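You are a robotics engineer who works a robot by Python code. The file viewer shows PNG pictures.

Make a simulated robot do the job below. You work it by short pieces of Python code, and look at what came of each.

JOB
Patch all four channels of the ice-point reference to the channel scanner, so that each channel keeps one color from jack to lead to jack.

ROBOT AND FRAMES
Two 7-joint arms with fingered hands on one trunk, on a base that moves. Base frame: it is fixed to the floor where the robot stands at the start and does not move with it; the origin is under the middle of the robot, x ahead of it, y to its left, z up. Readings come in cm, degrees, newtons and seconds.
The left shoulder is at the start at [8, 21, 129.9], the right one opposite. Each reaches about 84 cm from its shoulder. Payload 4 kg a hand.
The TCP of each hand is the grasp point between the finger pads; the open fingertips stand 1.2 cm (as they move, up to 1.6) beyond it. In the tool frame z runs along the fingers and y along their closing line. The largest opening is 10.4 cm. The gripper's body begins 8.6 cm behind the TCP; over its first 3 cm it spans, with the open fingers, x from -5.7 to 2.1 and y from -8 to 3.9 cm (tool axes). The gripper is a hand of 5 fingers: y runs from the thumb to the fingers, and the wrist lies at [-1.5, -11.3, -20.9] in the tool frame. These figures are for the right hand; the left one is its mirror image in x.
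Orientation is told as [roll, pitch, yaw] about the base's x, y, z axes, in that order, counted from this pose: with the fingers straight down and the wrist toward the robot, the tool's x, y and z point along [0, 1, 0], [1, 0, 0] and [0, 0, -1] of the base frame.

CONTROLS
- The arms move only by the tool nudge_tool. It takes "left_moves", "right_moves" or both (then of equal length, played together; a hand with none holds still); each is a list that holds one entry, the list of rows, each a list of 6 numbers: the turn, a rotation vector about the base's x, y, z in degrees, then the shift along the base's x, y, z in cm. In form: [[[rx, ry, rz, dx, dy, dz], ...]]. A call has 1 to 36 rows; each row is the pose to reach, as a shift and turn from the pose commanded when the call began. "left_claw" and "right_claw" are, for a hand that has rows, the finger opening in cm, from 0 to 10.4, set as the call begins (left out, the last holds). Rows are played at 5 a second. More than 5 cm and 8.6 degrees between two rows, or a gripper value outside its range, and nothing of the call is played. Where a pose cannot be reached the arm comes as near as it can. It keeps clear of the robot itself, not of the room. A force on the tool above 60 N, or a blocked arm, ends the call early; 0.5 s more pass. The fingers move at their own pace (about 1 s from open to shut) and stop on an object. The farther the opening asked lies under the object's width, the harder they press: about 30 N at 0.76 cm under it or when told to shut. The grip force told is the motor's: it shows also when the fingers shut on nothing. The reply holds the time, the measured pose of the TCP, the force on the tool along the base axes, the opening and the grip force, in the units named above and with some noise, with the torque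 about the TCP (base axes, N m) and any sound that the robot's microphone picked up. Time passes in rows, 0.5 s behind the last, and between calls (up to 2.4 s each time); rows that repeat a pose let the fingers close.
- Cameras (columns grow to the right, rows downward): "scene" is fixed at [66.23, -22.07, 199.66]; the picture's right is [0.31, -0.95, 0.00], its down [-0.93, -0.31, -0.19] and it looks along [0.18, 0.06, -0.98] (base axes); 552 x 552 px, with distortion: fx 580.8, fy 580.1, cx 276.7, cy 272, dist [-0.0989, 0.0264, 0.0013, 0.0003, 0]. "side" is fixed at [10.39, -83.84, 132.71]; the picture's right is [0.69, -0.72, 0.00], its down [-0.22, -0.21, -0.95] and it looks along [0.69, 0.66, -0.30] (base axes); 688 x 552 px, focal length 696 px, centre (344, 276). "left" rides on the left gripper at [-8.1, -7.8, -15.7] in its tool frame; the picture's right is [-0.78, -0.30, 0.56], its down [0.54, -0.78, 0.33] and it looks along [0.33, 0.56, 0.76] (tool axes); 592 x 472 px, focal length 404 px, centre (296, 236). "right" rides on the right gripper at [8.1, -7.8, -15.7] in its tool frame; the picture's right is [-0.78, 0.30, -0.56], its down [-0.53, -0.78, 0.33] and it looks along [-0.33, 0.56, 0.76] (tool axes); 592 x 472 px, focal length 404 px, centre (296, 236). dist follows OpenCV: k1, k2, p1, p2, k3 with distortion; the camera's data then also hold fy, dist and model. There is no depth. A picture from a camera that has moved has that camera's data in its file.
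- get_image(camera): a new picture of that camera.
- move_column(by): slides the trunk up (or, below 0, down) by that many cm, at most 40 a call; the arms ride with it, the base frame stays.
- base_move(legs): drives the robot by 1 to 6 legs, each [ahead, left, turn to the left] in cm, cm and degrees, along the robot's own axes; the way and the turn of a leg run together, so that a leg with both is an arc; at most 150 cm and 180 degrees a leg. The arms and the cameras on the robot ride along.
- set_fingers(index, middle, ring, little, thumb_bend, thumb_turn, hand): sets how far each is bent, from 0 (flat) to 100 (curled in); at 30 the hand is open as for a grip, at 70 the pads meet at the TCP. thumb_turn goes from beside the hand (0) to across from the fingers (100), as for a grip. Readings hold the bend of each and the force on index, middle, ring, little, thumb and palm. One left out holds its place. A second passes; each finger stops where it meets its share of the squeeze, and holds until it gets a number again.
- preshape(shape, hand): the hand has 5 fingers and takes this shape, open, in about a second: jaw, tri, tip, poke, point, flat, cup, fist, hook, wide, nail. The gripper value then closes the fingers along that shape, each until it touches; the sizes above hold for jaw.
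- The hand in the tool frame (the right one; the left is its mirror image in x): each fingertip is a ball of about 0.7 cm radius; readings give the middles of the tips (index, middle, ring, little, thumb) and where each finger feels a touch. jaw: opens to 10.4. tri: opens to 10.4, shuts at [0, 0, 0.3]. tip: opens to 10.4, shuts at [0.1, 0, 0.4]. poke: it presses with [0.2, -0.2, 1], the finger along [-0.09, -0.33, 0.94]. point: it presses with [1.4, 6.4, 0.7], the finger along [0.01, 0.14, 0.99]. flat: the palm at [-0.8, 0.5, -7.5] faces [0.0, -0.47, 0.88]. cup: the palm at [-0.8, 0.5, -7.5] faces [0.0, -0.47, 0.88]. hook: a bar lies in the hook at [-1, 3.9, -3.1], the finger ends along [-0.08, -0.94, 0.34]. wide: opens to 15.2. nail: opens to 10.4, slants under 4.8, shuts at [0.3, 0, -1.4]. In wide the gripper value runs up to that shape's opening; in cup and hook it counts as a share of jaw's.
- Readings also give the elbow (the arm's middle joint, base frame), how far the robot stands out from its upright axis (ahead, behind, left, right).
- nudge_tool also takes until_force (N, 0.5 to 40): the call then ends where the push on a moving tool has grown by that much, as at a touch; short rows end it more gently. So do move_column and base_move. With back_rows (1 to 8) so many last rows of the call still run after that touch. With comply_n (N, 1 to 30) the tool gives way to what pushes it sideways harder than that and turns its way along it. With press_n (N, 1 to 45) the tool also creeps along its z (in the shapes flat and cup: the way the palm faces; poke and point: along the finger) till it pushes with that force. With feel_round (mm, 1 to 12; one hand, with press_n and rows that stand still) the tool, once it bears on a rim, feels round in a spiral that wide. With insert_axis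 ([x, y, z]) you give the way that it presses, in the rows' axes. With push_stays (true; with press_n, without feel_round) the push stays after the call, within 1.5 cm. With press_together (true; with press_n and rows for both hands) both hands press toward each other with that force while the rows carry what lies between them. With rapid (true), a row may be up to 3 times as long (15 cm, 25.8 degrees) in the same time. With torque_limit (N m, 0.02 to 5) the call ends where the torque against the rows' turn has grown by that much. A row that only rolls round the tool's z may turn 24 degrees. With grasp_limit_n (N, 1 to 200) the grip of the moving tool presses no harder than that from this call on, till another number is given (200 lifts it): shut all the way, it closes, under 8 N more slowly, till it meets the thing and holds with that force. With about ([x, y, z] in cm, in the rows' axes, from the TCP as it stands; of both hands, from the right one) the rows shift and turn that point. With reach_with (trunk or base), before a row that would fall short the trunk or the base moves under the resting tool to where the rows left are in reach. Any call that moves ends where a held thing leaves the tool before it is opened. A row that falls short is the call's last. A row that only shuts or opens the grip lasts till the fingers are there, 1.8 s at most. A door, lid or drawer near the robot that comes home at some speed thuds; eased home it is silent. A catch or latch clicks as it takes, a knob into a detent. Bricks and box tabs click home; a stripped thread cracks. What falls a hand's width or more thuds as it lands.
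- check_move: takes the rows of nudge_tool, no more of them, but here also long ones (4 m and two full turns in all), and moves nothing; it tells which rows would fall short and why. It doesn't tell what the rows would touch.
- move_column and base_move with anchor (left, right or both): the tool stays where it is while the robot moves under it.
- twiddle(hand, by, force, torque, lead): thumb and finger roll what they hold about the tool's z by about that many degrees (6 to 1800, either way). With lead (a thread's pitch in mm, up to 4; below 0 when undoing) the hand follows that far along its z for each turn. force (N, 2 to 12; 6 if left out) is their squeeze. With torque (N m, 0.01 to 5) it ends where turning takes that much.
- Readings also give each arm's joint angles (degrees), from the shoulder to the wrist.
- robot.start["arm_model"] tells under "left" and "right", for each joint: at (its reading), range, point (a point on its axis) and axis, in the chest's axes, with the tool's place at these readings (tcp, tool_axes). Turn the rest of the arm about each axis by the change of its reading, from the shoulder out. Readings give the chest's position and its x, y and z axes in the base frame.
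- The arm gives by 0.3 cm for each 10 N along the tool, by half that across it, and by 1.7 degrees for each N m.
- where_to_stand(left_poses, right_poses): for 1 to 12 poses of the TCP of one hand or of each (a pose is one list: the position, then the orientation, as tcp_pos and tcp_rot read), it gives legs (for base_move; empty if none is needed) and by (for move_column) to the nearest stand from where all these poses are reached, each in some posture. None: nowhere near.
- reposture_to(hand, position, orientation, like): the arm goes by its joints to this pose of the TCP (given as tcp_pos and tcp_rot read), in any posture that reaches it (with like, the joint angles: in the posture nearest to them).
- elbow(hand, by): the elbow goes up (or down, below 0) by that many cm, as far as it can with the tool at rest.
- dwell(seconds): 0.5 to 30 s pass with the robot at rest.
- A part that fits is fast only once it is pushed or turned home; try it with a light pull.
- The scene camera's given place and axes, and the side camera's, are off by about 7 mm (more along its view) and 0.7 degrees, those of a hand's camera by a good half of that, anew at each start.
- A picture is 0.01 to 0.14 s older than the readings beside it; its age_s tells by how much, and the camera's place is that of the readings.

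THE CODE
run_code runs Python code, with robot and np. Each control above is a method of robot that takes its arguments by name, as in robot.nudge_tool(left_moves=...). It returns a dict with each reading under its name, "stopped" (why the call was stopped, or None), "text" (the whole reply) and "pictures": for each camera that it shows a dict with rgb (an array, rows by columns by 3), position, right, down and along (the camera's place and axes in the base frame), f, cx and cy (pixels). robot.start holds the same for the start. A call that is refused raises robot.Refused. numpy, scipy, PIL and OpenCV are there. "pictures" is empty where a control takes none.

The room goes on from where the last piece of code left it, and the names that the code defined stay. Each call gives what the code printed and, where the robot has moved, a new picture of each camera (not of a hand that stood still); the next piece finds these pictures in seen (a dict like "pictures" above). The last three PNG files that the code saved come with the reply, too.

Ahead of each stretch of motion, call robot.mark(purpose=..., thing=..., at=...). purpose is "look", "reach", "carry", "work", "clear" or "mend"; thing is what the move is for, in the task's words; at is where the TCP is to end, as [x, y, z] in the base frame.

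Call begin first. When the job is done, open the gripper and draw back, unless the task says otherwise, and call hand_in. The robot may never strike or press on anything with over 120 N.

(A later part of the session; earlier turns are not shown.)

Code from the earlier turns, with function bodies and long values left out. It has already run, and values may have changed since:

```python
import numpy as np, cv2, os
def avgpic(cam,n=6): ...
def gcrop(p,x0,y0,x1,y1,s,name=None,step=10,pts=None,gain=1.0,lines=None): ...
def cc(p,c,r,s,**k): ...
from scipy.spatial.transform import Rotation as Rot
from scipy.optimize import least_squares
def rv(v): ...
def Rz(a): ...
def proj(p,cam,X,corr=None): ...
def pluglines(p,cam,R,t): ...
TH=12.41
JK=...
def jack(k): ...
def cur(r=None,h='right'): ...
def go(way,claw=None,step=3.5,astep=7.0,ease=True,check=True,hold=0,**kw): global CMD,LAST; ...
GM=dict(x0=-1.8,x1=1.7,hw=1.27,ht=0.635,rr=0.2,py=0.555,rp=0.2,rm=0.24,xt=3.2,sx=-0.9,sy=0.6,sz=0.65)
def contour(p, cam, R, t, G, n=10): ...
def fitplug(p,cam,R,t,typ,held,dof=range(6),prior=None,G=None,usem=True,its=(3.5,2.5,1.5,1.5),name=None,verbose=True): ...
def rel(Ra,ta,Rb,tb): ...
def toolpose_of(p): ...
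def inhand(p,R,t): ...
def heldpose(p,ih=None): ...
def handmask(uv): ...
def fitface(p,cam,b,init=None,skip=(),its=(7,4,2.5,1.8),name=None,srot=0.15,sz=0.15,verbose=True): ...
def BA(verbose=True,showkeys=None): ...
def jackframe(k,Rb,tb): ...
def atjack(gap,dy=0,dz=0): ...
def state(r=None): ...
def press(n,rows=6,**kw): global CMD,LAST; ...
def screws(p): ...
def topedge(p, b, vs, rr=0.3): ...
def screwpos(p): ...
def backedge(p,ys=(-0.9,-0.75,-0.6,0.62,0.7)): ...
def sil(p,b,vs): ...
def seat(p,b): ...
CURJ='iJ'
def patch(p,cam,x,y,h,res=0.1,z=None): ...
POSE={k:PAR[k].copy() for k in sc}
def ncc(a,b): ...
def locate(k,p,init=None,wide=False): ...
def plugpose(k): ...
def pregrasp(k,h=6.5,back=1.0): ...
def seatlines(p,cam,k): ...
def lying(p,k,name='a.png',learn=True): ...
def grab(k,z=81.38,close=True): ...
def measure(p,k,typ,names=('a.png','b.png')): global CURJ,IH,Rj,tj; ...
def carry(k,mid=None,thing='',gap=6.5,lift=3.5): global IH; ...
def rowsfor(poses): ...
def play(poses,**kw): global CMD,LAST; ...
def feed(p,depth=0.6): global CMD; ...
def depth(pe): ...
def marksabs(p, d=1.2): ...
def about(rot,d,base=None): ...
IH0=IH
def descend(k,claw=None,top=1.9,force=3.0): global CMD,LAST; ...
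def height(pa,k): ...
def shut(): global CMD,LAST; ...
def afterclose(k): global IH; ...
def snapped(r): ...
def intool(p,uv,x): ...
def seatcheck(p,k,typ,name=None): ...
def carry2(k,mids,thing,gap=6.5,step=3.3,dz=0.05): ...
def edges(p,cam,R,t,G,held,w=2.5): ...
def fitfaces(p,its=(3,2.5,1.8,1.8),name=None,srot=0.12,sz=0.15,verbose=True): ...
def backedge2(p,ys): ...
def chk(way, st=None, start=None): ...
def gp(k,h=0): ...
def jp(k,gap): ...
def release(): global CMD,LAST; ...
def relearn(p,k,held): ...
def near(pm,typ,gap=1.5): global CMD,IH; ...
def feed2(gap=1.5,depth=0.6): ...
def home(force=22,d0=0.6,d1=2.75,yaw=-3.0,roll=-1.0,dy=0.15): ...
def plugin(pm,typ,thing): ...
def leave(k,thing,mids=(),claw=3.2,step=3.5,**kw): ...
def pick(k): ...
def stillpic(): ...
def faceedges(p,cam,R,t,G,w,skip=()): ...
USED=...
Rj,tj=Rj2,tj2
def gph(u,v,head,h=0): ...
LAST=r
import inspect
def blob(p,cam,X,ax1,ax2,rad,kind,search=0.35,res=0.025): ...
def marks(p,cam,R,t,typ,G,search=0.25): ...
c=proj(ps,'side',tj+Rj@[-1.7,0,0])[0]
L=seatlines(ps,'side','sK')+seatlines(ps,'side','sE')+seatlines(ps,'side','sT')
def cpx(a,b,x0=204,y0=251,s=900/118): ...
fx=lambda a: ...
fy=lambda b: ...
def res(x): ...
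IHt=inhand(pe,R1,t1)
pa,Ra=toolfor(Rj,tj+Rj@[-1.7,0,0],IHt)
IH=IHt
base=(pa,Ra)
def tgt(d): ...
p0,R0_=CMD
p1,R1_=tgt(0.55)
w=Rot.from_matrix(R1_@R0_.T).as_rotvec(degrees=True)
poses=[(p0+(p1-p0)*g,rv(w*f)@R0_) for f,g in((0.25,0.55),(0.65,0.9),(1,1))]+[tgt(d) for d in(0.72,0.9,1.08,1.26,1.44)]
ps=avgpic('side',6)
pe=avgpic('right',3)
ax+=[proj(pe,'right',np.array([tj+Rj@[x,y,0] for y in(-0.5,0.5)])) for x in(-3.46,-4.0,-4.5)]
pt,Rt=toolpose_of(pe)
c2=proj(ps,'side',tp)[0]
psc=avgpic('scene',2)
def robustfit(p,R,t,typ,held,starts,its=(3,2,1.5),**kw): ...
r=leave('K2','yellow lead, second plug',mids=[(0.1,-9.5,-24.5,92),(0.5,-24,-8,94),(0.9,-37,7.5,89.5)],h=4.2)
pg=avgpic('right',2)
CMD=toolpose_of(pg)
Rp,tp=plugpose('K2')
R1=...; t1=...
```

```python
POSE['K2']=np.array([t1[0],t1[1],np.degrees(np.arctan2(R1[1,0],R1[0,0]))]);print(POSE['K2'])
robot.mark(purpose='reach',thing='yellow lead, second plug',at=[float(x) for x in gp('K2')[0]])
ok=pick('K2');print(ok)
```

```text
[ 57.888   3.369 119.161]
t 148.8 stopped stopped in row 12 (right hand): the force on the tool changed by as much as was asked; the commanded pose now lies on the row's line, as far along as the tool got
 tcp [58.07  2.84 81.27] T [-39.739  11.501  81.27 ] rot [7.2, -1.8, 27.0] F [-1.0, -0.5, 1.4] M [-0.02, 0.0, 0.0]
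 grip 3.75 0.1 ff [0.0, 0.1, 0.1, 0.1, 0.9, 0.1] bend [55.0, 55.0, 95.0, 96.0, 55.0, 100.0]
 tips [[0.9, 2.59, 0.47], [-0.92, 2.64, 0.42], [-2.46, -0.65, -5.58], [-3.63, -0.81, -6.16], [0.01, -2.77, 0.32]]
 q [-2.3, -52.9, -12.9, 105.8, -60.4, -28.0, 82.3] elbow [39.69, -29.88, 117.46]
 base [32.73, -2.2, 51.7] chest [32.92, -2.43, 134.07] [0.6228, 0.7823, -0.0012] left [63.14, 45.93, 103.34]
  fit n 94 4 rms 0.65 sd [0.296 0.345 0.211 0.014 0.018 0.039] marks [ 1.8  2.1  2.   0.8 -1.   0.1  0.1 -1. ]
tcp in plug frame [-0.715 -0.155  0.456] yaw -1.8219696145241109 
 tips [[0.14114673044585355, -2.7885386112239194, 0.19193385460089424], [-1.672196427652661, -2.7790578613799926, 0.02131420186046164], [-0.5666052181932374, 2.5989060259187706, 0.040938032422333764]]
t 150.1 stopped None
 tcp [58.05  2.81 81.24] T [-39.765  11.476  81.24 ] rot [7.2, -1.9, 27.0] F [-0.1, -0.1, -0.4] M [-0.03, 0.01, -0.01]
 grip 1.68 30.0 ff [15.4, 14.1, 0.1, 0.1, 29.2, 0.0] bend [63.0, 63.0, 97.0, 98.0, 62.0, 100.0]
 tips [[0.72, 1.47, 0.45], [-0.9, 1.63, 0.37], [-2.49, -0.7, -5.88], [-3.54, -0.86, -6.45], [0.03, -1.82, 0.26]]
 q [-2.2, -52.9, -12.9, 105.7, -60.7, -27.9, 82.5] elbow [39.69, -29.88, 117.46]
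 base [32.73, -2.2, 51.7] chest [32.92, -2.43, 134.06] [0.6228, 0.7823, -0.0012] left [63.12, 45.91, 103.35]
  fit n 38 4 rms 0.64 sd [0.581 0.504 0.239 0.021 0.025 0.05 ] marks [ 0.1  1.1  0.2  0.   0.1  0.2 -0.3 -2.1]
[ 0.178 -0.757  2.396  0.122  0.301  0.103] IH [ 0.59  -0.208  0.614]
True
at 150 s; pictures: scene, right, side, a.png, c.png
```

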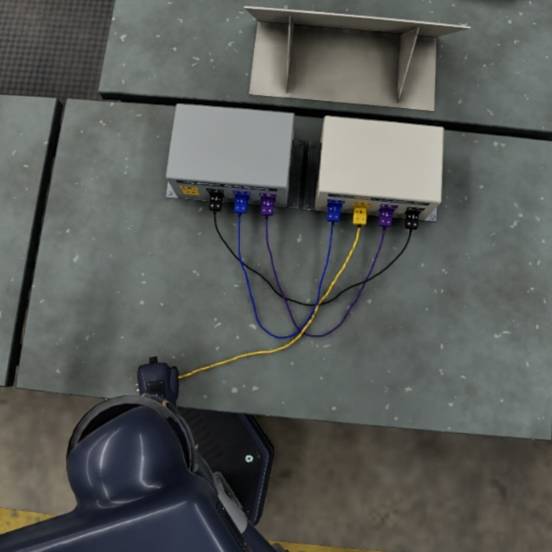

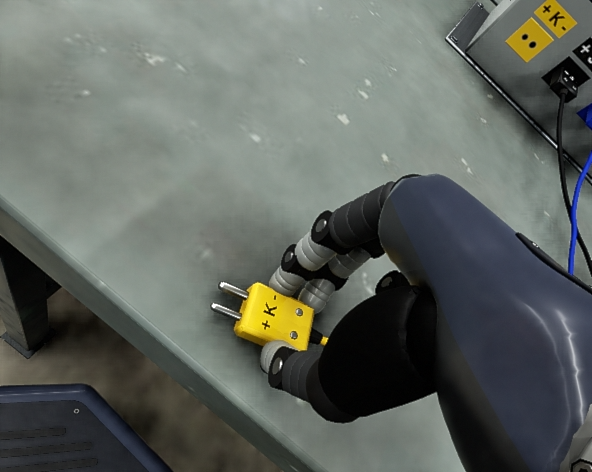

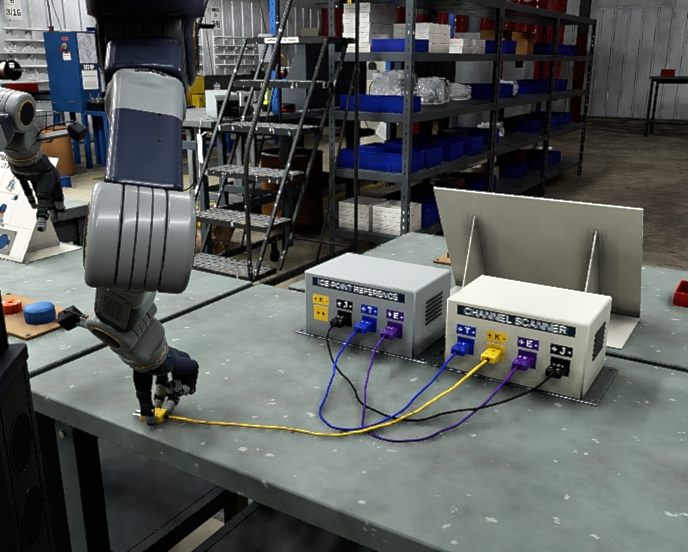

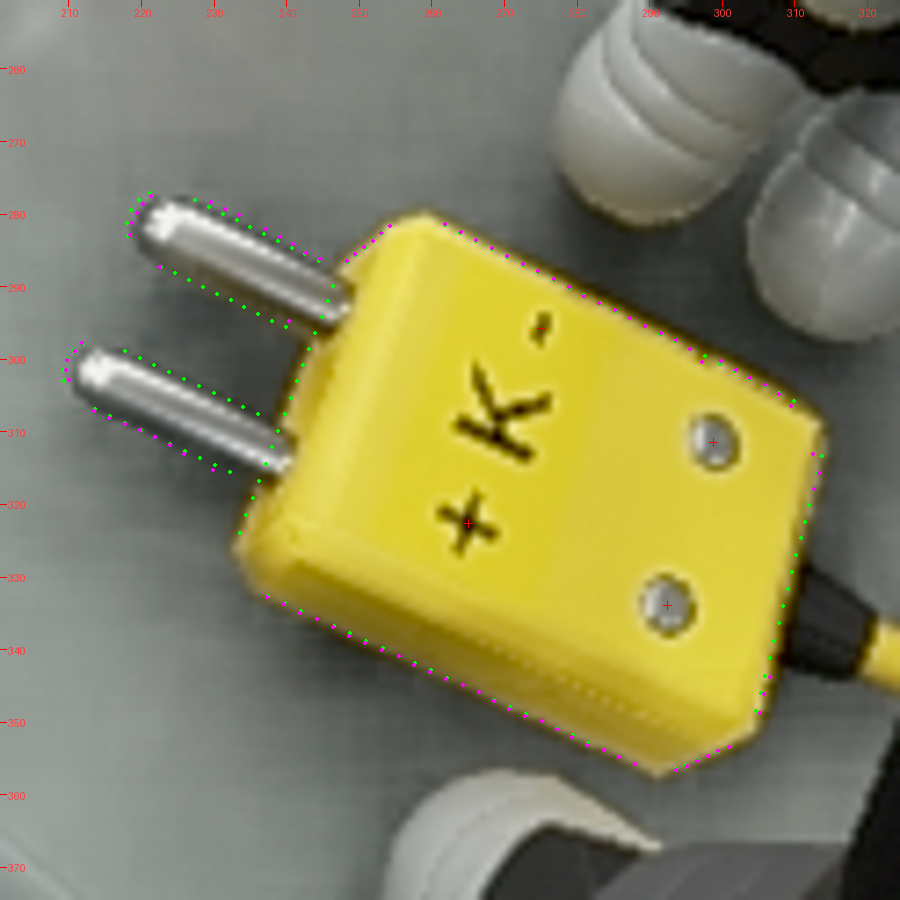

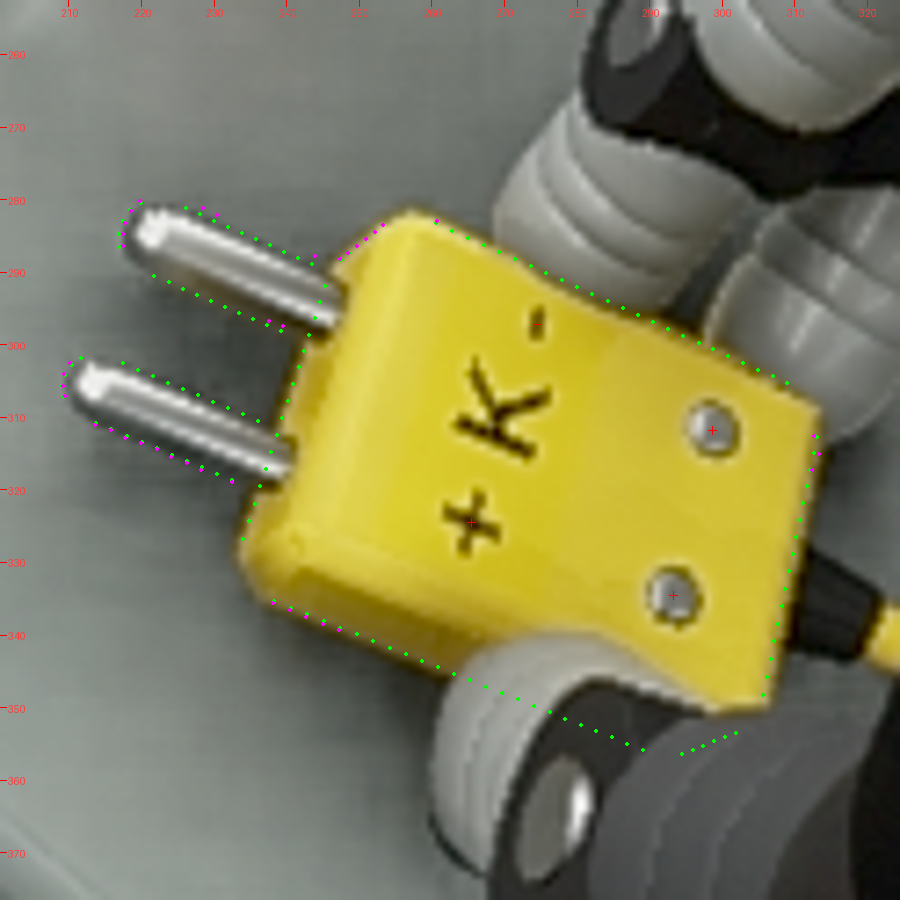

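```python
YS=[(a,b,0) for a in(-12,-8,-4,0,4,8,12) for b in(-0.15,0.1)]
def measure(p,k,typ,names=('a.png','b.png')):
    global IH,Rj,tj,CURJ
    Rh,th=heldpose(p)
    pr=lambda R1,t1: rel(Rh,th,R1,t1)/[3,3,12,0.4,0.4,0.12]
    Rp_,tp_,sc_=robustfit(p,Rh,th,typ,True,YS,its=(4,3,2,1.5),prior=pr,name=names[0]);print(' plug change in hand',rel(Rh,th,Rp_,tp_))
    IH=inhand(p,Rp_,tp_)
    Rj,tj=jackframe(k,*fitfaces(p,name=names[1])[JK[k][0]]);CURJ=k
    print(' plug in jack frame: rot',rel(Rj,tj,Rp_,tp_)[:3],'tip mid',Rj.T@(tp_+Rp_@[3.2,0,0]-tj),' jack vs model',Rz(TH).T@(tj-jack(k)))
    pt,Rt=toolpose_of(p);pc,Rc=cur();print(' picture pose - reading',Rz(TH).T@(pt-pc),Rot.from_matrix(Rt@Rc.T).as_rotvec(degrees=True),' reading - cmd',Rz(TH).T@(pc-CMD[0]))
print(LAST['right_touch'])
r=carry2('iK',[(0.02,-39,11.6,83.8),(0.3,-33,11.8,87.3),(0.7,-23,10.5,88),(0.95,-14.5,8.5,86.8)],'yellow lead, second plug, to the ice-point reference K jack',step=3.0)
if not r['stopped']:
    pm=stillpic(); measure(pm,'iK','K'); print(IH[1],Rot.from_matrix(IH0[0].T@IH[0]).as_rotvec(degrees=True))
    pts=[proj(pm,'right',tj+Rj@[0,s*GM['py'],0])[0] for s in(1,-1)]
    cc(pm,proj(pm,'right',tj)[0],45,10,gain=1.4,pts=pts).save('c.png')
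```

```text
[[0.8, 1.1, 0.39], [-0.85, 1.25, 0.42], None, None, [0.05, -1.4, 0.3]]
rows 19 err [ 0.068 -0.018  0.103] [-0.256  0.022  0.158]
t 154.4 stopped None
 tcp [87.6   5.7  86.13] T [-10.285   7.948  86.13 ] rot [6.4, -2.4, -82.3] F [-1.4, -0.3, -0.1] M [0.0, 0.04, -0.02]
 grip 1.26 30.2 ff [14.9, 14.5, 0.0, 0.0, 29.2, 0.0] bend [65.0, 64.0, 100.0, 100.0, 62.0, 100.0]
 tips [[0.93, 1.32, 0.4], [-0.81, 1.42, 0.39], [-2.63, -0.34, -6.63], [-3.76, -0.56, -7.1], [-0.1, -1.71, 0.27]]
 q [38.9, 25.6, -48.1, 68.5, -12.6, -111.6, 135.7] elbow [66.01, -8.63, 106.54]
 base [32.73, -2.2, 51.7] chest [33.02, -2.41, 134.02] [0.6228, 0.7824, -0.0025] left [63.15, 45.88, 103.37]
waited 1 1.0786894586894586
  score 92.5
  fit n 65 4 rms 0.9 sd [0.623 0.545 0.274 0.021 0.029 0.05 ] marks [-0.2  2.1  0.  -0.5  0.9  0.  -4.   5.5]
 plug change in hand [ 1.51  -0.985 -2.164  0.148 -0.124 -0.064]
  face n [('ice', 67)] inl 66 rms 0.36 x [-0.003 -0.069  0.116  0.018 -0.059 -0.063] sd [0.108 0.098 0.048 0.036 0.043 0.071]
 plug in jack frame: rot [ 1.381 -0.903 -2.129] tip mid [-6.141 -0.175  0.048]  jack vs model [ 0.053 -0.058 -0.057]
 picture pose - reading [ 0.205  0.023 -0.157] [ 0.11  -0.036 -0.009]  reading - cmd [ 0.063 -0.032  0.103]
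[ 0.739 -0.1    0.699] [ 2.508 -4.158 -1.86 ]
at 154 s; pictures: scene, right, side, a.png, b.png, c.png
```

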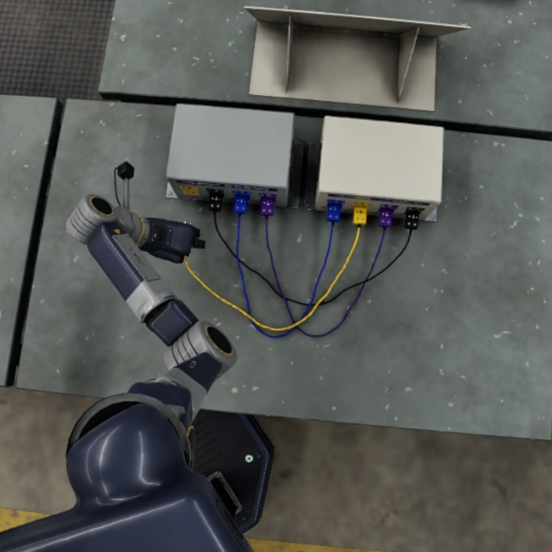

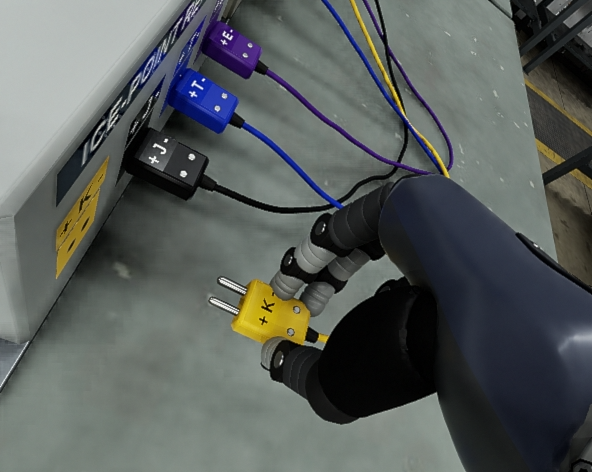

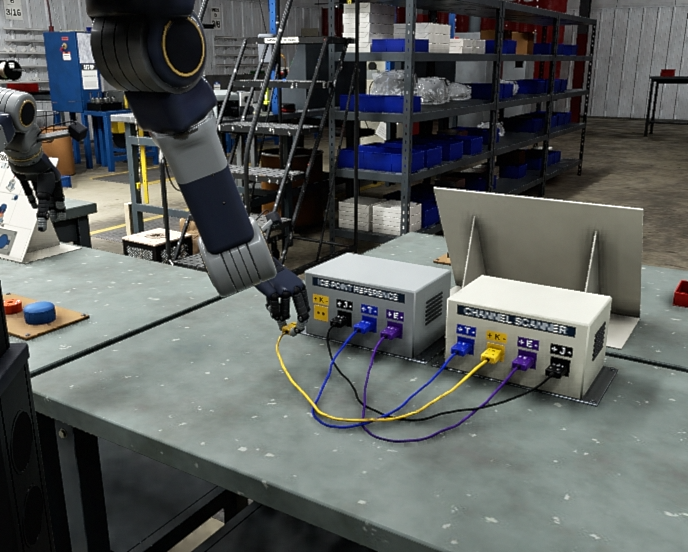

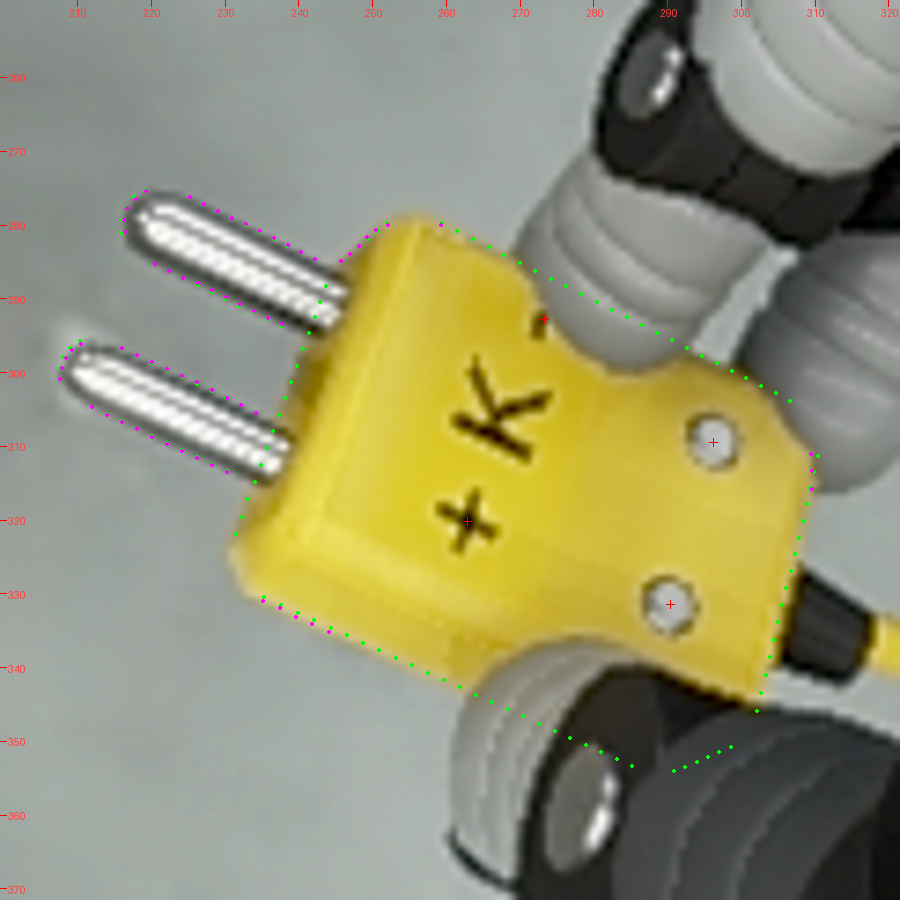

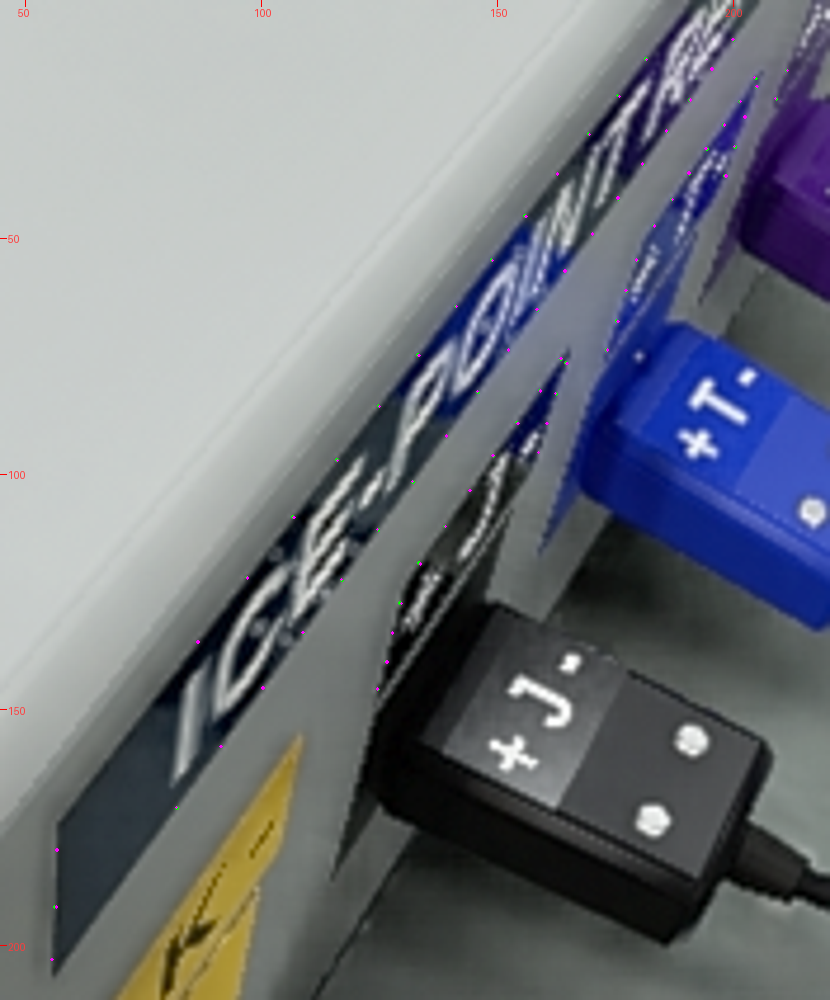

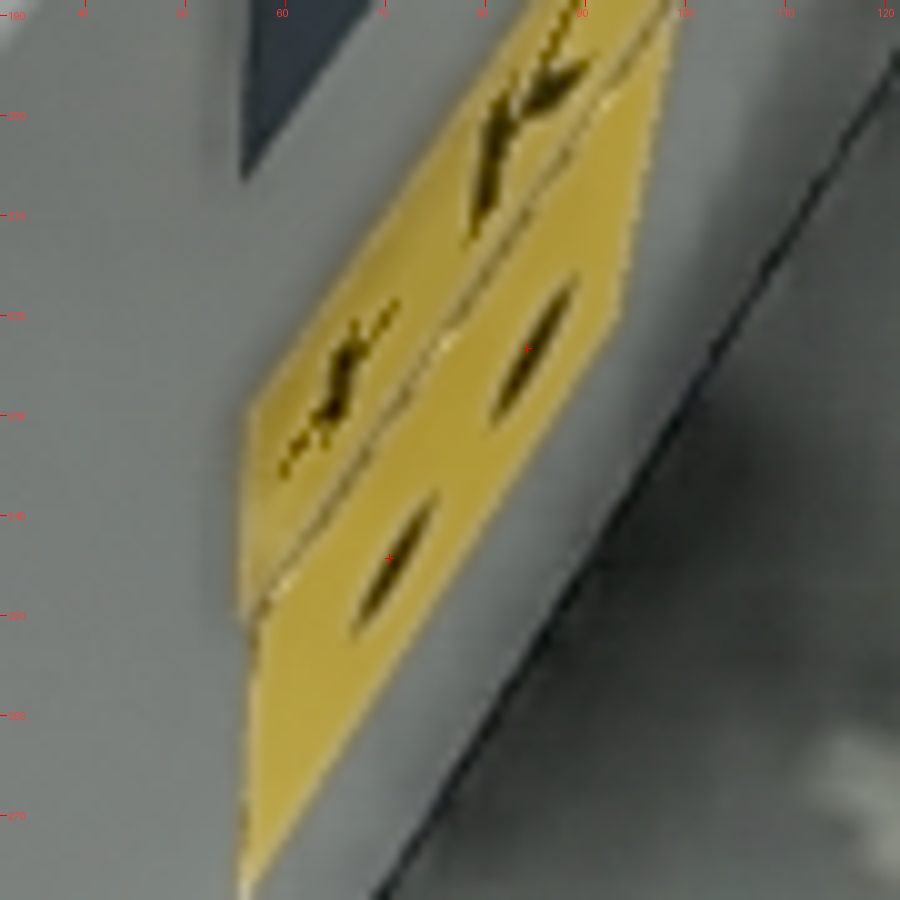

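```python
_marks=marks
def marks(p,cam,R,t,typ,G,search=0.25):
    return [m for m in _marks(p,cam,R,t,typ,G,search) if not(NOM and m[0]=='m')]
NOM=True
for p_ in(pm,avgpic('right',4)):
    Rh,th=heldpose(p_)
    R1,t1=fitplug(p_,'right',Rh,th,'K',True,its=(2,1.5,1.5),prior=lambda R1,t1: rel(Rh,th,R1,t1)/[6,6,8,0.4,0.4,0.4],name='a.png')
    ih=inhand(p_,R1,t1);print(rel(Rh,th,R1,t1),ih[1])
    print('tips in plug frame',(np.array(LAST['right_fingertips'])[[0,1,4]]-ih[1])@ih[0])
    print('touch',[(np.array(x)-ih[1])@ih[0] for x in LAST['right_touch'] if x is not None])
ps=avgpic('side',6);Rh,th=heldpose(p_,ih);cc(ps,proj(ps,'side',th)[0],25,18,gain=1.3,name='b.png',lines=pluglines(ps,'side',Rh,th))
```

```text
fit n 65 3 rms 0.47 sd [0.626 0.545 0.268 0.022 0.03  0.053] marks [-0.4  2.1 -0.2 -0.4  0.8 -0.1]
[ 0.117  0.038 -0.031 -0.003 -0.003 -0.01 ] [ 0.735 -0.098  0.709]
tips in plug frame [[ 0.104 -1.4    0.421]
 [-1.631 -1.434  0.268]
 [-0.803  1.67   0.246]]
touch [array([ 0.111, -1.23 ,  0.409]), array([-1.722, -1.344,  0.202]), array([-0.794,  1.214,  0.189])]
  fit n 65 3 rms 0.47 sd [0.627 0.548 0.27  0.022 0.031 0.053] marks [-0.4  2.1 -0.2 -0.4  0.8 -0.1]
[ 0.125  0.023 -0.027 -0.002 -0.001 -0.006] [ 0.737 -0.1    0.705]
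tips in plug frame [[ 0.103 -1.402  0.417]
 [-1.633 -1.436  0.265]
 [-0.805  1.668  0.243]]
touch [array([ 0.11 , -1.232,  0.406]), array([-1.724, -1.346,  0.2  ]), array([-0.795,  1.212,  0.186])]
at 154 s; pictures: a.png, b.png
```

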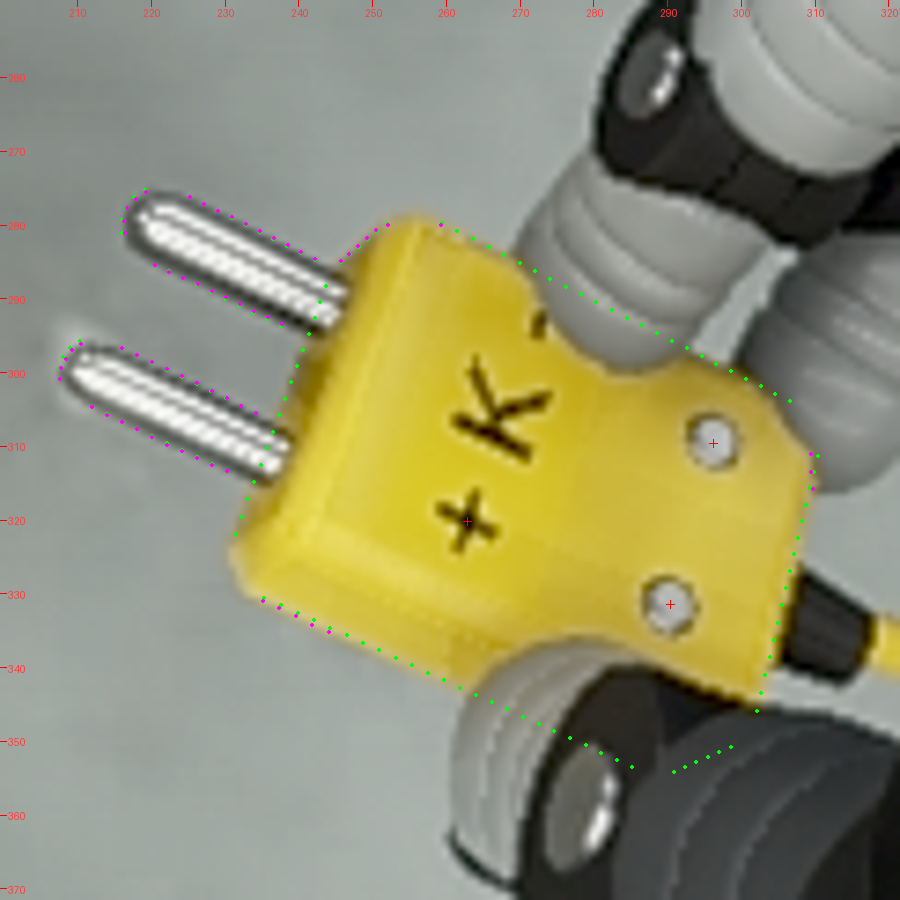

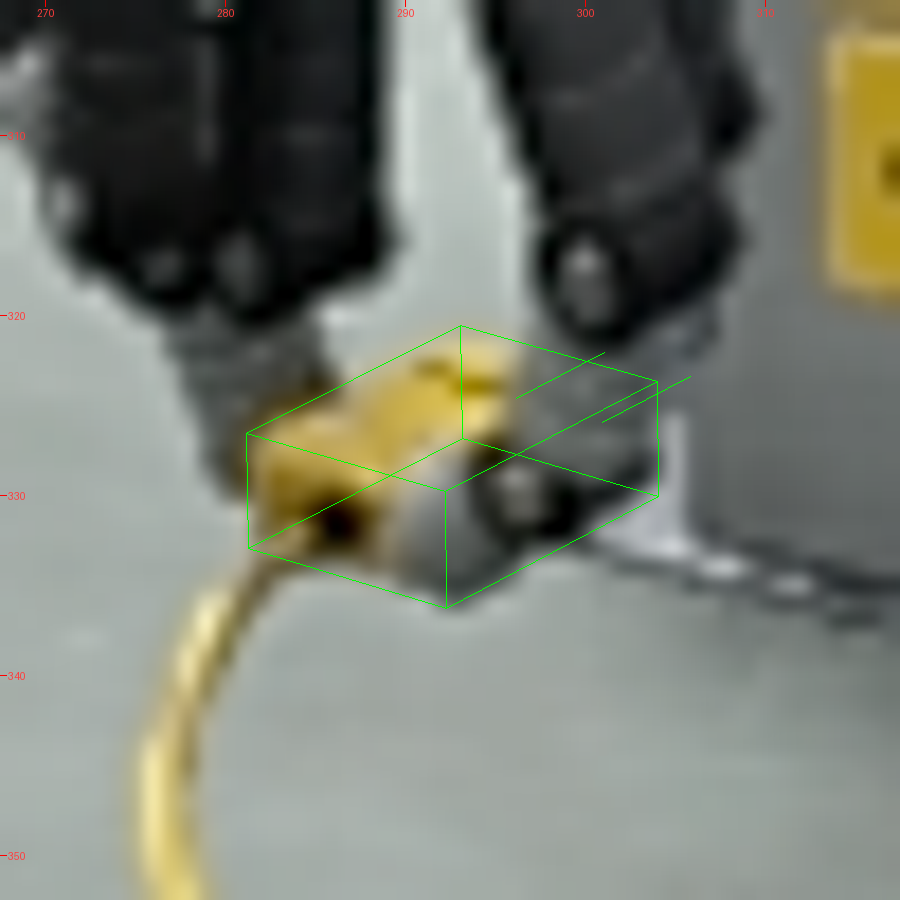

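```python
IH=ih
def near(pm,typ,gap=1.5):
    global CMD,IH,pn
    CMD=toolpose_of(pm)
    r=go([atjack(gap+1.5),atjack(gap)],step=2.0);state()
    pn=p=avgpic('right',2);Rh,th=heldpose(p)
    R1,t1,sc_=robustfit(p,Rh,th,typ,True,YS,its=(4,3,2,1.5),prior=lambda R1,t1: rel(Rh,th,R1,t1)/[1.5,1.5,12,0.4,0.4,0.05],name='c.png')
    d=rel(Rh,th,R1,t1);print(' change in hand',d,'tip',Rh.T@(t1+R1@[3.2,0,0]-th)-[3.2,0,0])
    ok=sc_>55 and abs(d[2])<4 and np.abs(d[:2]).max()<2.5 and np.abs(d[3:]).max()<0.25
    if sc_>55: IH=inhand(p,R1,t1)
    return ok
CMD=toolpose_of(pm)
t=robot.check_move(right_moves=[rowsfor([atjack(3),atjack(1.5),atjack(0),atjack(-1.5),about([-1,0,-3],[1.25,0.15,0],atjack(-1.5))])])['text'];print(t)
if 'every row is in reach' in t:
    r,pe=plugin(pm,'K','yellow lead, second plug, into the ice-point reference K jack')
    if r: print('snap' in r['text'])
```

```text
every row is in reach
right fingertips at the last pose, as now bent (base frame): [[97.3, 6.9, 85.9], [95.6, 6.4, 85.7], [92.9, 8.6, 92.3], [91.8, 8.7, 92.7], [96.0, 9.7, 85.6]]
rows 4 err [-0.108  0.127  0.112] [ 0.011  0.267 -0.302]
t 155.6 stopped None
 tcp [92.22  6.93 86.11] T [-5.508  8.156 86.11 ] rot [5.4, -3.8, -80.4] F [-0.8, -0.2, -0.2] M [0.02, 0.01, -0.05]
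 grip 1.27 30.0 ff [14.2, 14.6, 0.0, 0.1, 28.8, 0.0] bend [65.0, 64.0, 100.0, 100.0, 62.0, 100.0]
 tips [[0.92, 1.24, 0.33], [-0.81, 1.42, 0.39], [-2.63, -0.34, -6.63], [-3.76, -0.56, -7.1], [-0.11, -1.78, 0.19]]
 q [34.1, 34.1, -45.6, 56.2, -9.1, -107.3, 133.4] elbow [69.52, -6.31, 108.36]
 base [32.73, -2.2, 51.7] chest [33.04, -2.4, 134.02] [0.6228, 0.7823, -0.0027] left [63.17, 45.88, 103.37]
 => tip in jack frame [-1.582  0.125  0.094] rot [ 0.068  0.259 -0.302] F [-0.825 -0.024 -0.199] M [ 0.022  0.005 -0.05 ]
["right joints allow a turn about the tool's z of: [50.0, -150.0]"]
  score 78.4
  fit n 54 3 rms 0.59 sd [0.61  0.481 0.253 0.022 0.026 0.048] marks [-0.7  3.7  0.  -0.   0.4 -0.6]
 change in hand [-0.11  -0.31   3.383 -0.066  0.04   0.038] tip [-0.074  0.225  0.055]
t 157.4 stopped None
 tcp [94.09  7.33 86.01] T [-3.596  8.145 86.01 ] rot [5.1, -3.8, -83.6] F [-4.8, -1.7, 0.6] M [-0.04, 0.01, -0.04]
 grip 1.38 30.2 ff [19.4, 14.7, 0.0, 0.1, 28.2, 0.0] bend [64.0, 65.0, 100.0, 100.0, 62.0, 100.0]
 tips [[0.15, 1.4, 0.41], [-1.01, 1.37, 0.41], [-2.63, -0.34, -6.63], [-3.76, -0.56, -7.1], [-0.11, -1.78, 0.19]]
 q [30.9, 38.8, -42.8, 47.8, -6.6, -105.4, 135.0] elbow [71.17, -4.44, 109.74]
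 base [32.73, -2.2, 51.7] chest [32.97, -2.43, 134.02] [0.6229, 0.7823, -0.0021] left [63.13, 45.87, 103.37]
 => tip in jack frame [0.263 0.123 0.027] rot [-0.009  0.247 -0.139] F [-5.052 -0.632  0.606] M [-0.037  0.018 -0.04 ]
["right joints allow a turn about the tool's z of: [50.0, -290.0]"]
False
at 157 s; pictures: scene, right, side, c.png, a.png
```

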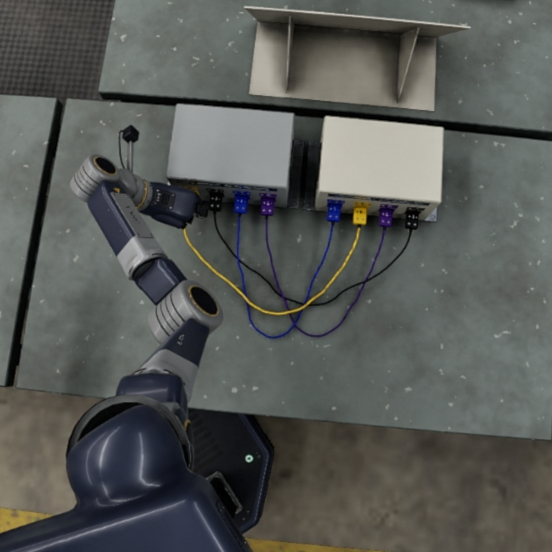

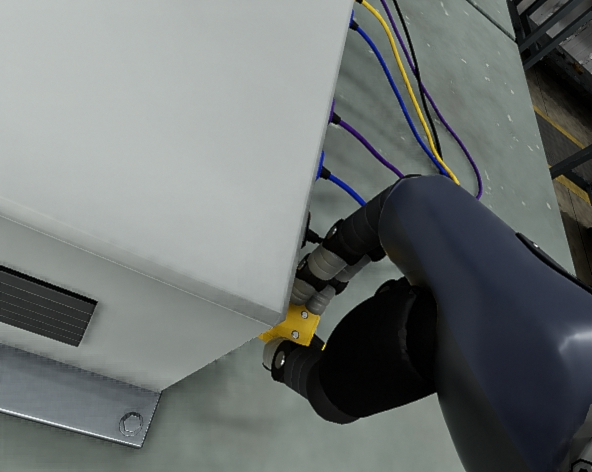

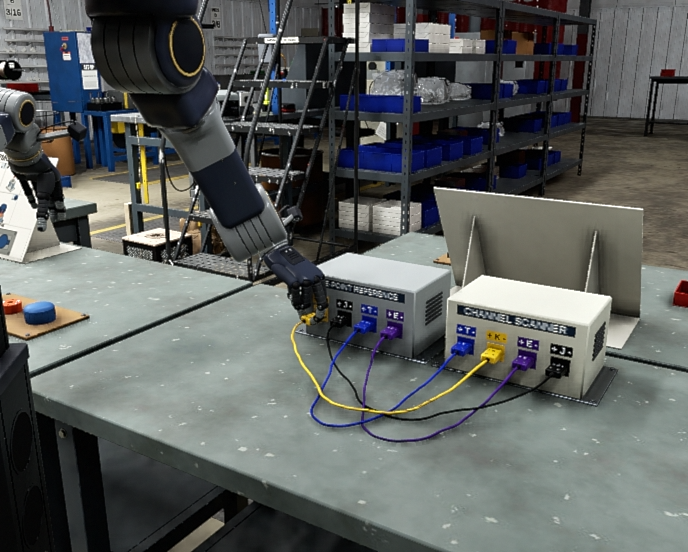

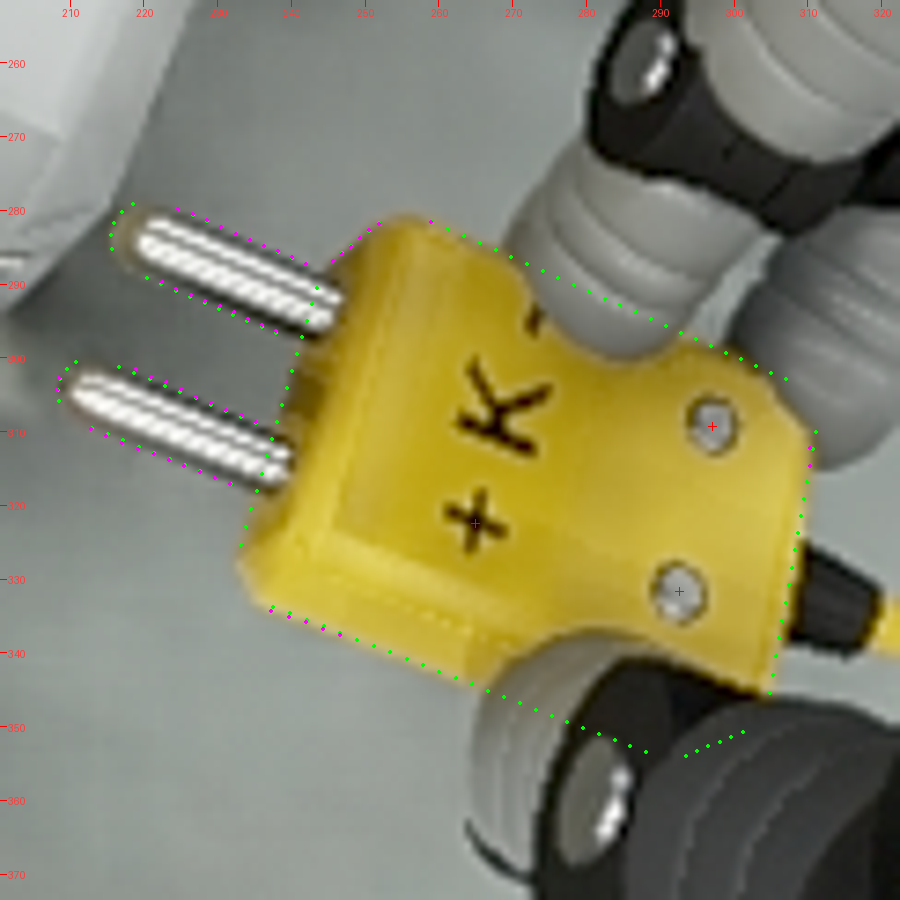

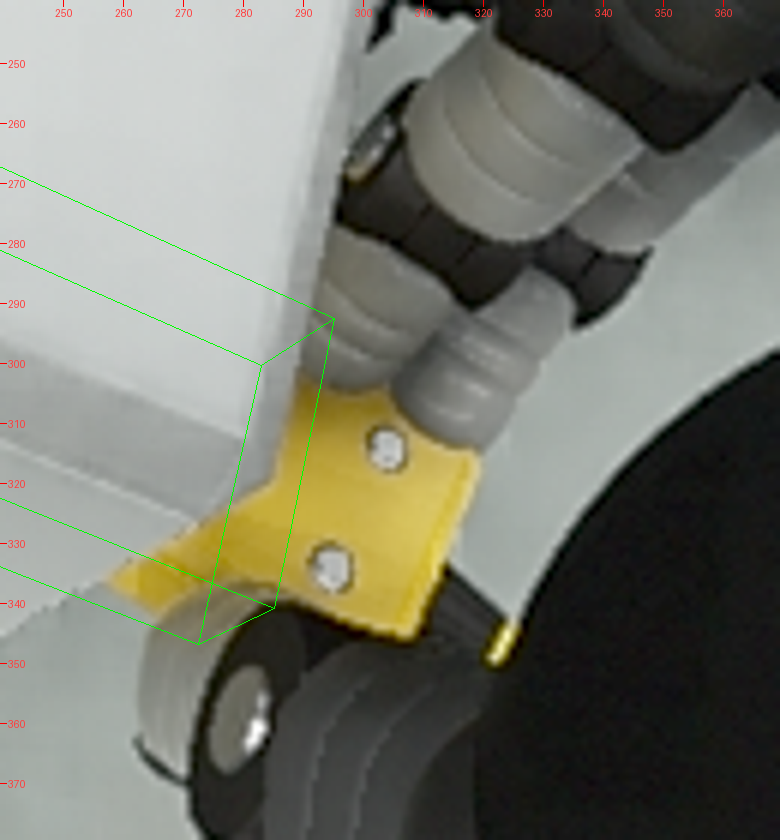

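```python
pe=avgpic('right',4);Rh,th=heldpose(pe)
U=np.array([[294.6,333.9],[303.7,314.1]]);X=np.array([[GM['sx'],GM['sy'],GM['sz']],[GM['sx'],-GM['sy'],GM['sz']]])
def res(x): return (proj(pe,'right',X@(Rh@rv([0,0,x[0]])).T+th+Rh@[x[1],x[2],0])-U).ravel()
s=least_squares(res,np.zeros(3));print(s.x,s.fun)
R1=Rh@rv([0,0,s.x[0]]);t1=th+Rh@[s.x[1],s.x[2],0]
mk=marks(pe,'right',R1,t1,'K',GM)[:2];U=np.array([m[2] for m in mk]);s=least_squares(res,s.x);print(U,s.x,s.fun)
R1=Rh@rv([0,0,s.x[0]]);t1=th+Rh@[s.x[1],s.x[2],0]
print('rot',rel(Rj,tj,R1,t1),'tips',[Rj.T@(t1+R1@[3.22,y,0]-tj) for y in(0.555,-0.555)])
C=contour(pe,'right',R1,t1,GM);u=proj(pe,'right',np.array([c[0] for c in C])@R1.T+t1)
gcrop(pe,215,255,345,370,8,'a.png',gain=1.6,pts=list(u))
ps=avgpic('side',8);cc(ps,proj(ps,'side',th)[0]+[8,0],32,14,gain=1.4,name='b.png',lines=pluglines(ps,'side',R1,t1))
psc=avgpic('scene',6);cc(psc,proj(psc,'scene',th)[0]+[8,0],32,14,gain=1.8,name='c.png')
print(LAST['right_touch'],LAST['right_finger forces']);pt,Rt=toolpose_of(pe);print('tips in jack frame',(np.array(LAST['right_fingertips'])[[0,1,4]]@Rt.T+pt-tj)@Rj)
print('cmd - pic',Rj.T@(CMD[0]-pt),'reading - pic',Rj.T@(cur()[0]-pt))
```

```text
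[-13.881  -0.29   -0.151] [-0.105  0.144  0.115 -0.155]
[[294.967 333.767]
 [303.967 314.736]] [-14.854  -0.313  -0.161] [-0.301  0.401  0.33  -0.432]
rot [ -0.136   0.181 -14.91   -3.232  -0.056  -0.058] tips [array([ 0.021, -0.35 , -0.069]), array([-0.264, -1.423, -0.066])]
[[0.08, 1.34, 0.39], [-0.67, 1.2, 0.61], None, None, [-0.22, -1.28, 0.26]] [19.4, 14.7, 0.0, 0.1, 28.2, 0.0]
tips in jack frame [[-3.615 -1.348  0.245]
 [-4.762 -1.207  0.14 ]
 [-3.565  1.85   0.225]]
cmd - pic [ 0.317 -0.107  0.057] reading - pic [-0.017  0.028  0.101]
at 157 s; pictures: a.png, b.png, c.png
```

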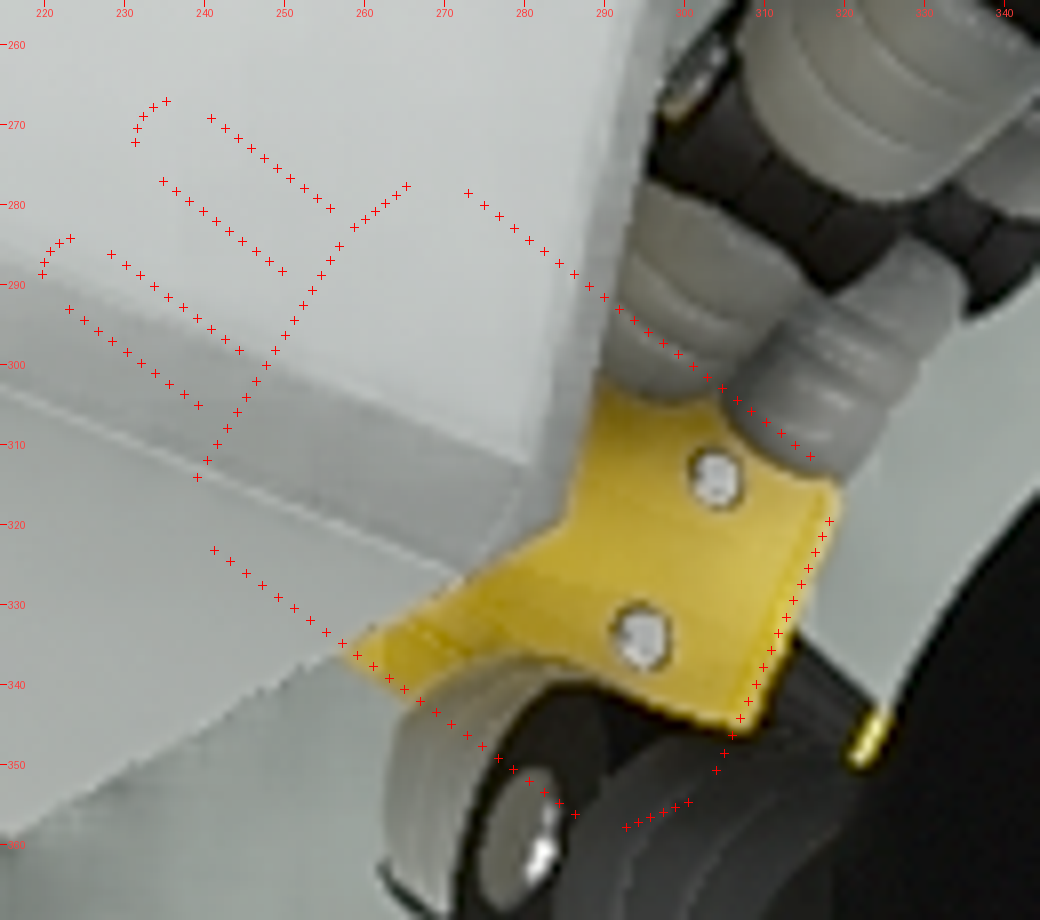

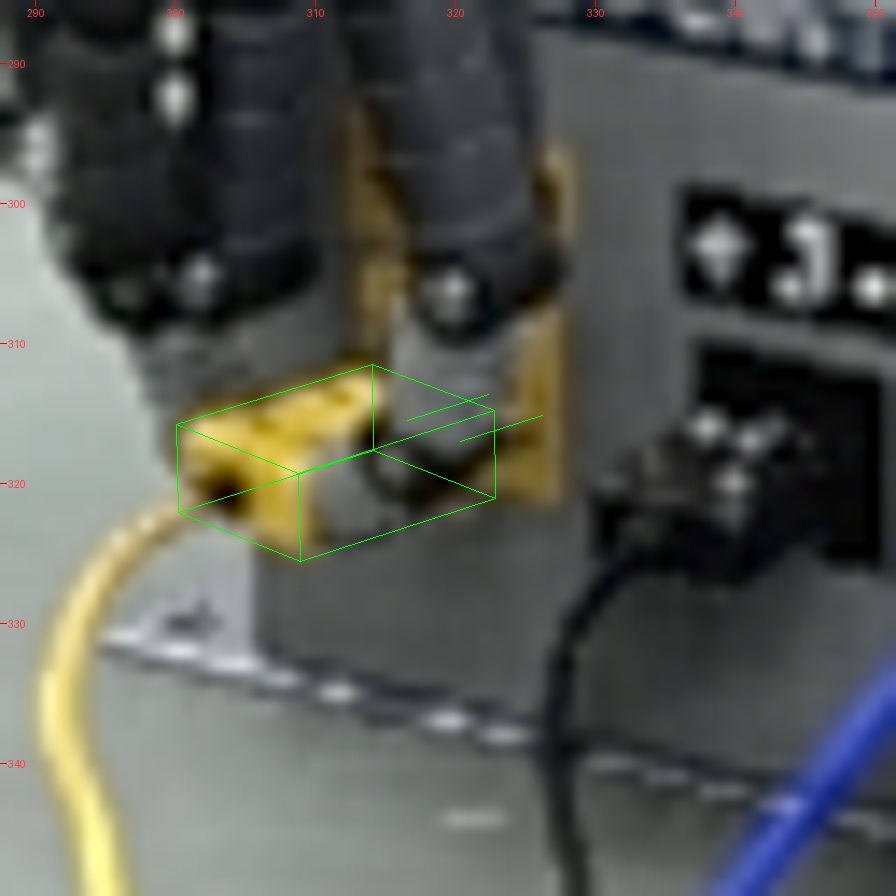

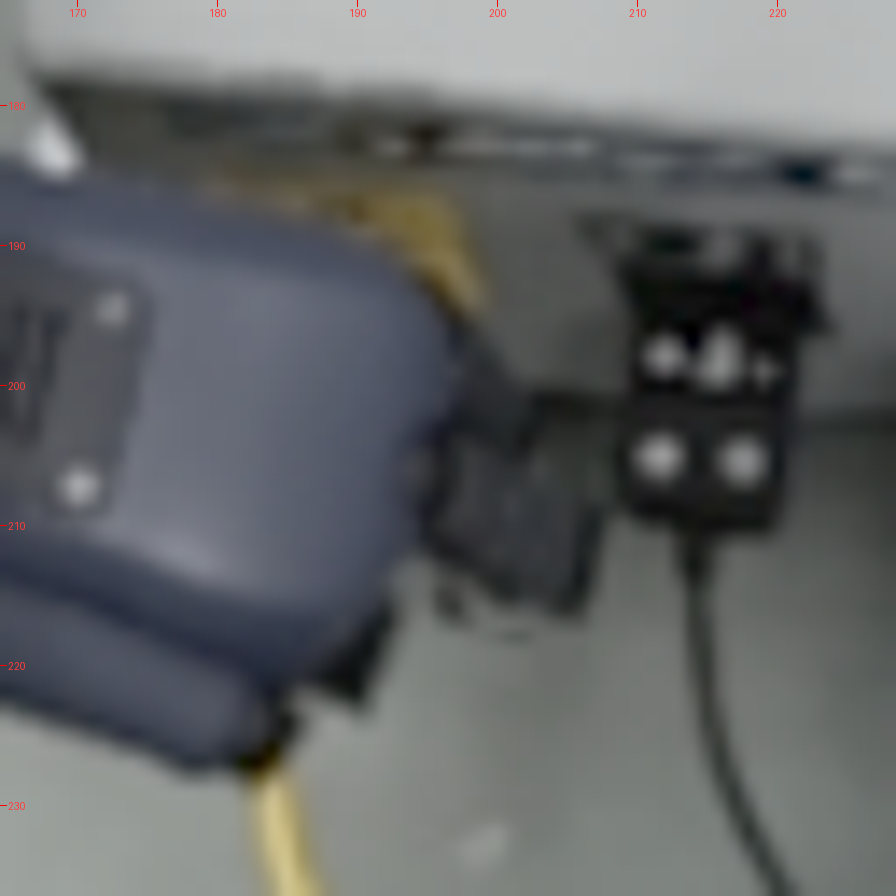

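```python
robot.mark(purpose='mend',thing='yellow lead, second plug: draw it off the jack face to line it up anew',at=[float(x) for x in atjack(1.5)[0]])
r=play([atjack(g) for g in(-0.1,0.7,1.3,1.5)])
pn=stillpic();Rh,th=heldpose(pn)
YS2=[(a,b,0) for a in(-20,-16,-12,-8,-4,0,4) for b in(-0.3,-0.1,0.1)]
R1,t1,sc_=robustfit(pn,Rh,th,'K',True,YS2,its=(4,3,2,1.5),prior=lambda R1,t1: rel(Rh,th,R1,t1)/[3,3,15,0.4,0.4,0.1],name='c.png')
print(rel(Rh,th,R1,t1));ih=inhand(pn,R1,t1);print(ih[1])
print('tips in plug frame',(np.array(LAST['right_fingertips'])[[0,1,4]]-ih[1])@ih[0])
print('rot',rel(Rj,tj,R1,t1),'tips',[Rj.T@(t1+R1@[3.22,y,0]-tj) for y in(0.555,-0.555)])
```

```text
t 158.6 stopped None
 tcp [92.29  7.05 86.18] T [-5.414  8.258 86.18 ] rot [5.3, -3.9, -83.8] F [-0.2, 0.2, -0.1] M [-0.02, -0.01, 0.03]
 grip 1.36 29.8 ff [17.3, 15.7, 0.0, 0.0, 30.1, 0.0] bend [64.0, 65.0, 100.0, 100.0, 62.0, 100.0]
 tips [[0.15, 1.4, 0.41], [-0.9, 1.4, 0.42], [-2.63, -0.34, -6.63], [-3.76, -0.56, -7.1], [-0.23, -1.66, 0.19]]
 q [33.2, 35.6, -45.4, 53.6, -6.7, -108.0, 136.6] elbow [69.86, -5.63, 108.81]
 base [32.73, -2.2, 51.7] chest [32.97, -2.35, 134.06] [0.6228, 0.7824, -0.0028] left [63.18, 45.9, 103.34]
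 => tip in jack frame [-1.553  0.221  0.212] rot [-0.129  0.059 -0.326] F [-0.153  0.238 -0.1  ] M [-0.022 -0.005  0.03 ]
["right joints allow a turn about the tool's z of: [50.0, -300.0]"]
waited 7 0.9567521367521368
  score 33.1
  fit n 15 2 rms 1.15 sd [1.327 0.97  0.39  0.042 0.028 0.098] marks [ 0.   0.2 -0.1 -0.3]
[-11.837  -0.578  -7.172   0.161   0.089   0.285]
[ 0.851 -0.22   0.382]
tips in plug frame [[-0.659 -1.609 -0.306]
 [-1.705 -1.62  -0.392]
 [-1.124  1.387  0.312]]
rot [-11.871  -0.648  -7.617  -4.609   0.19    0.311] tips [array([-1.346,  0.307,  0.278]), array([-1.492, -0.771,  0.505])]
at 160 s; pictures: scene, right, side, c.png
```

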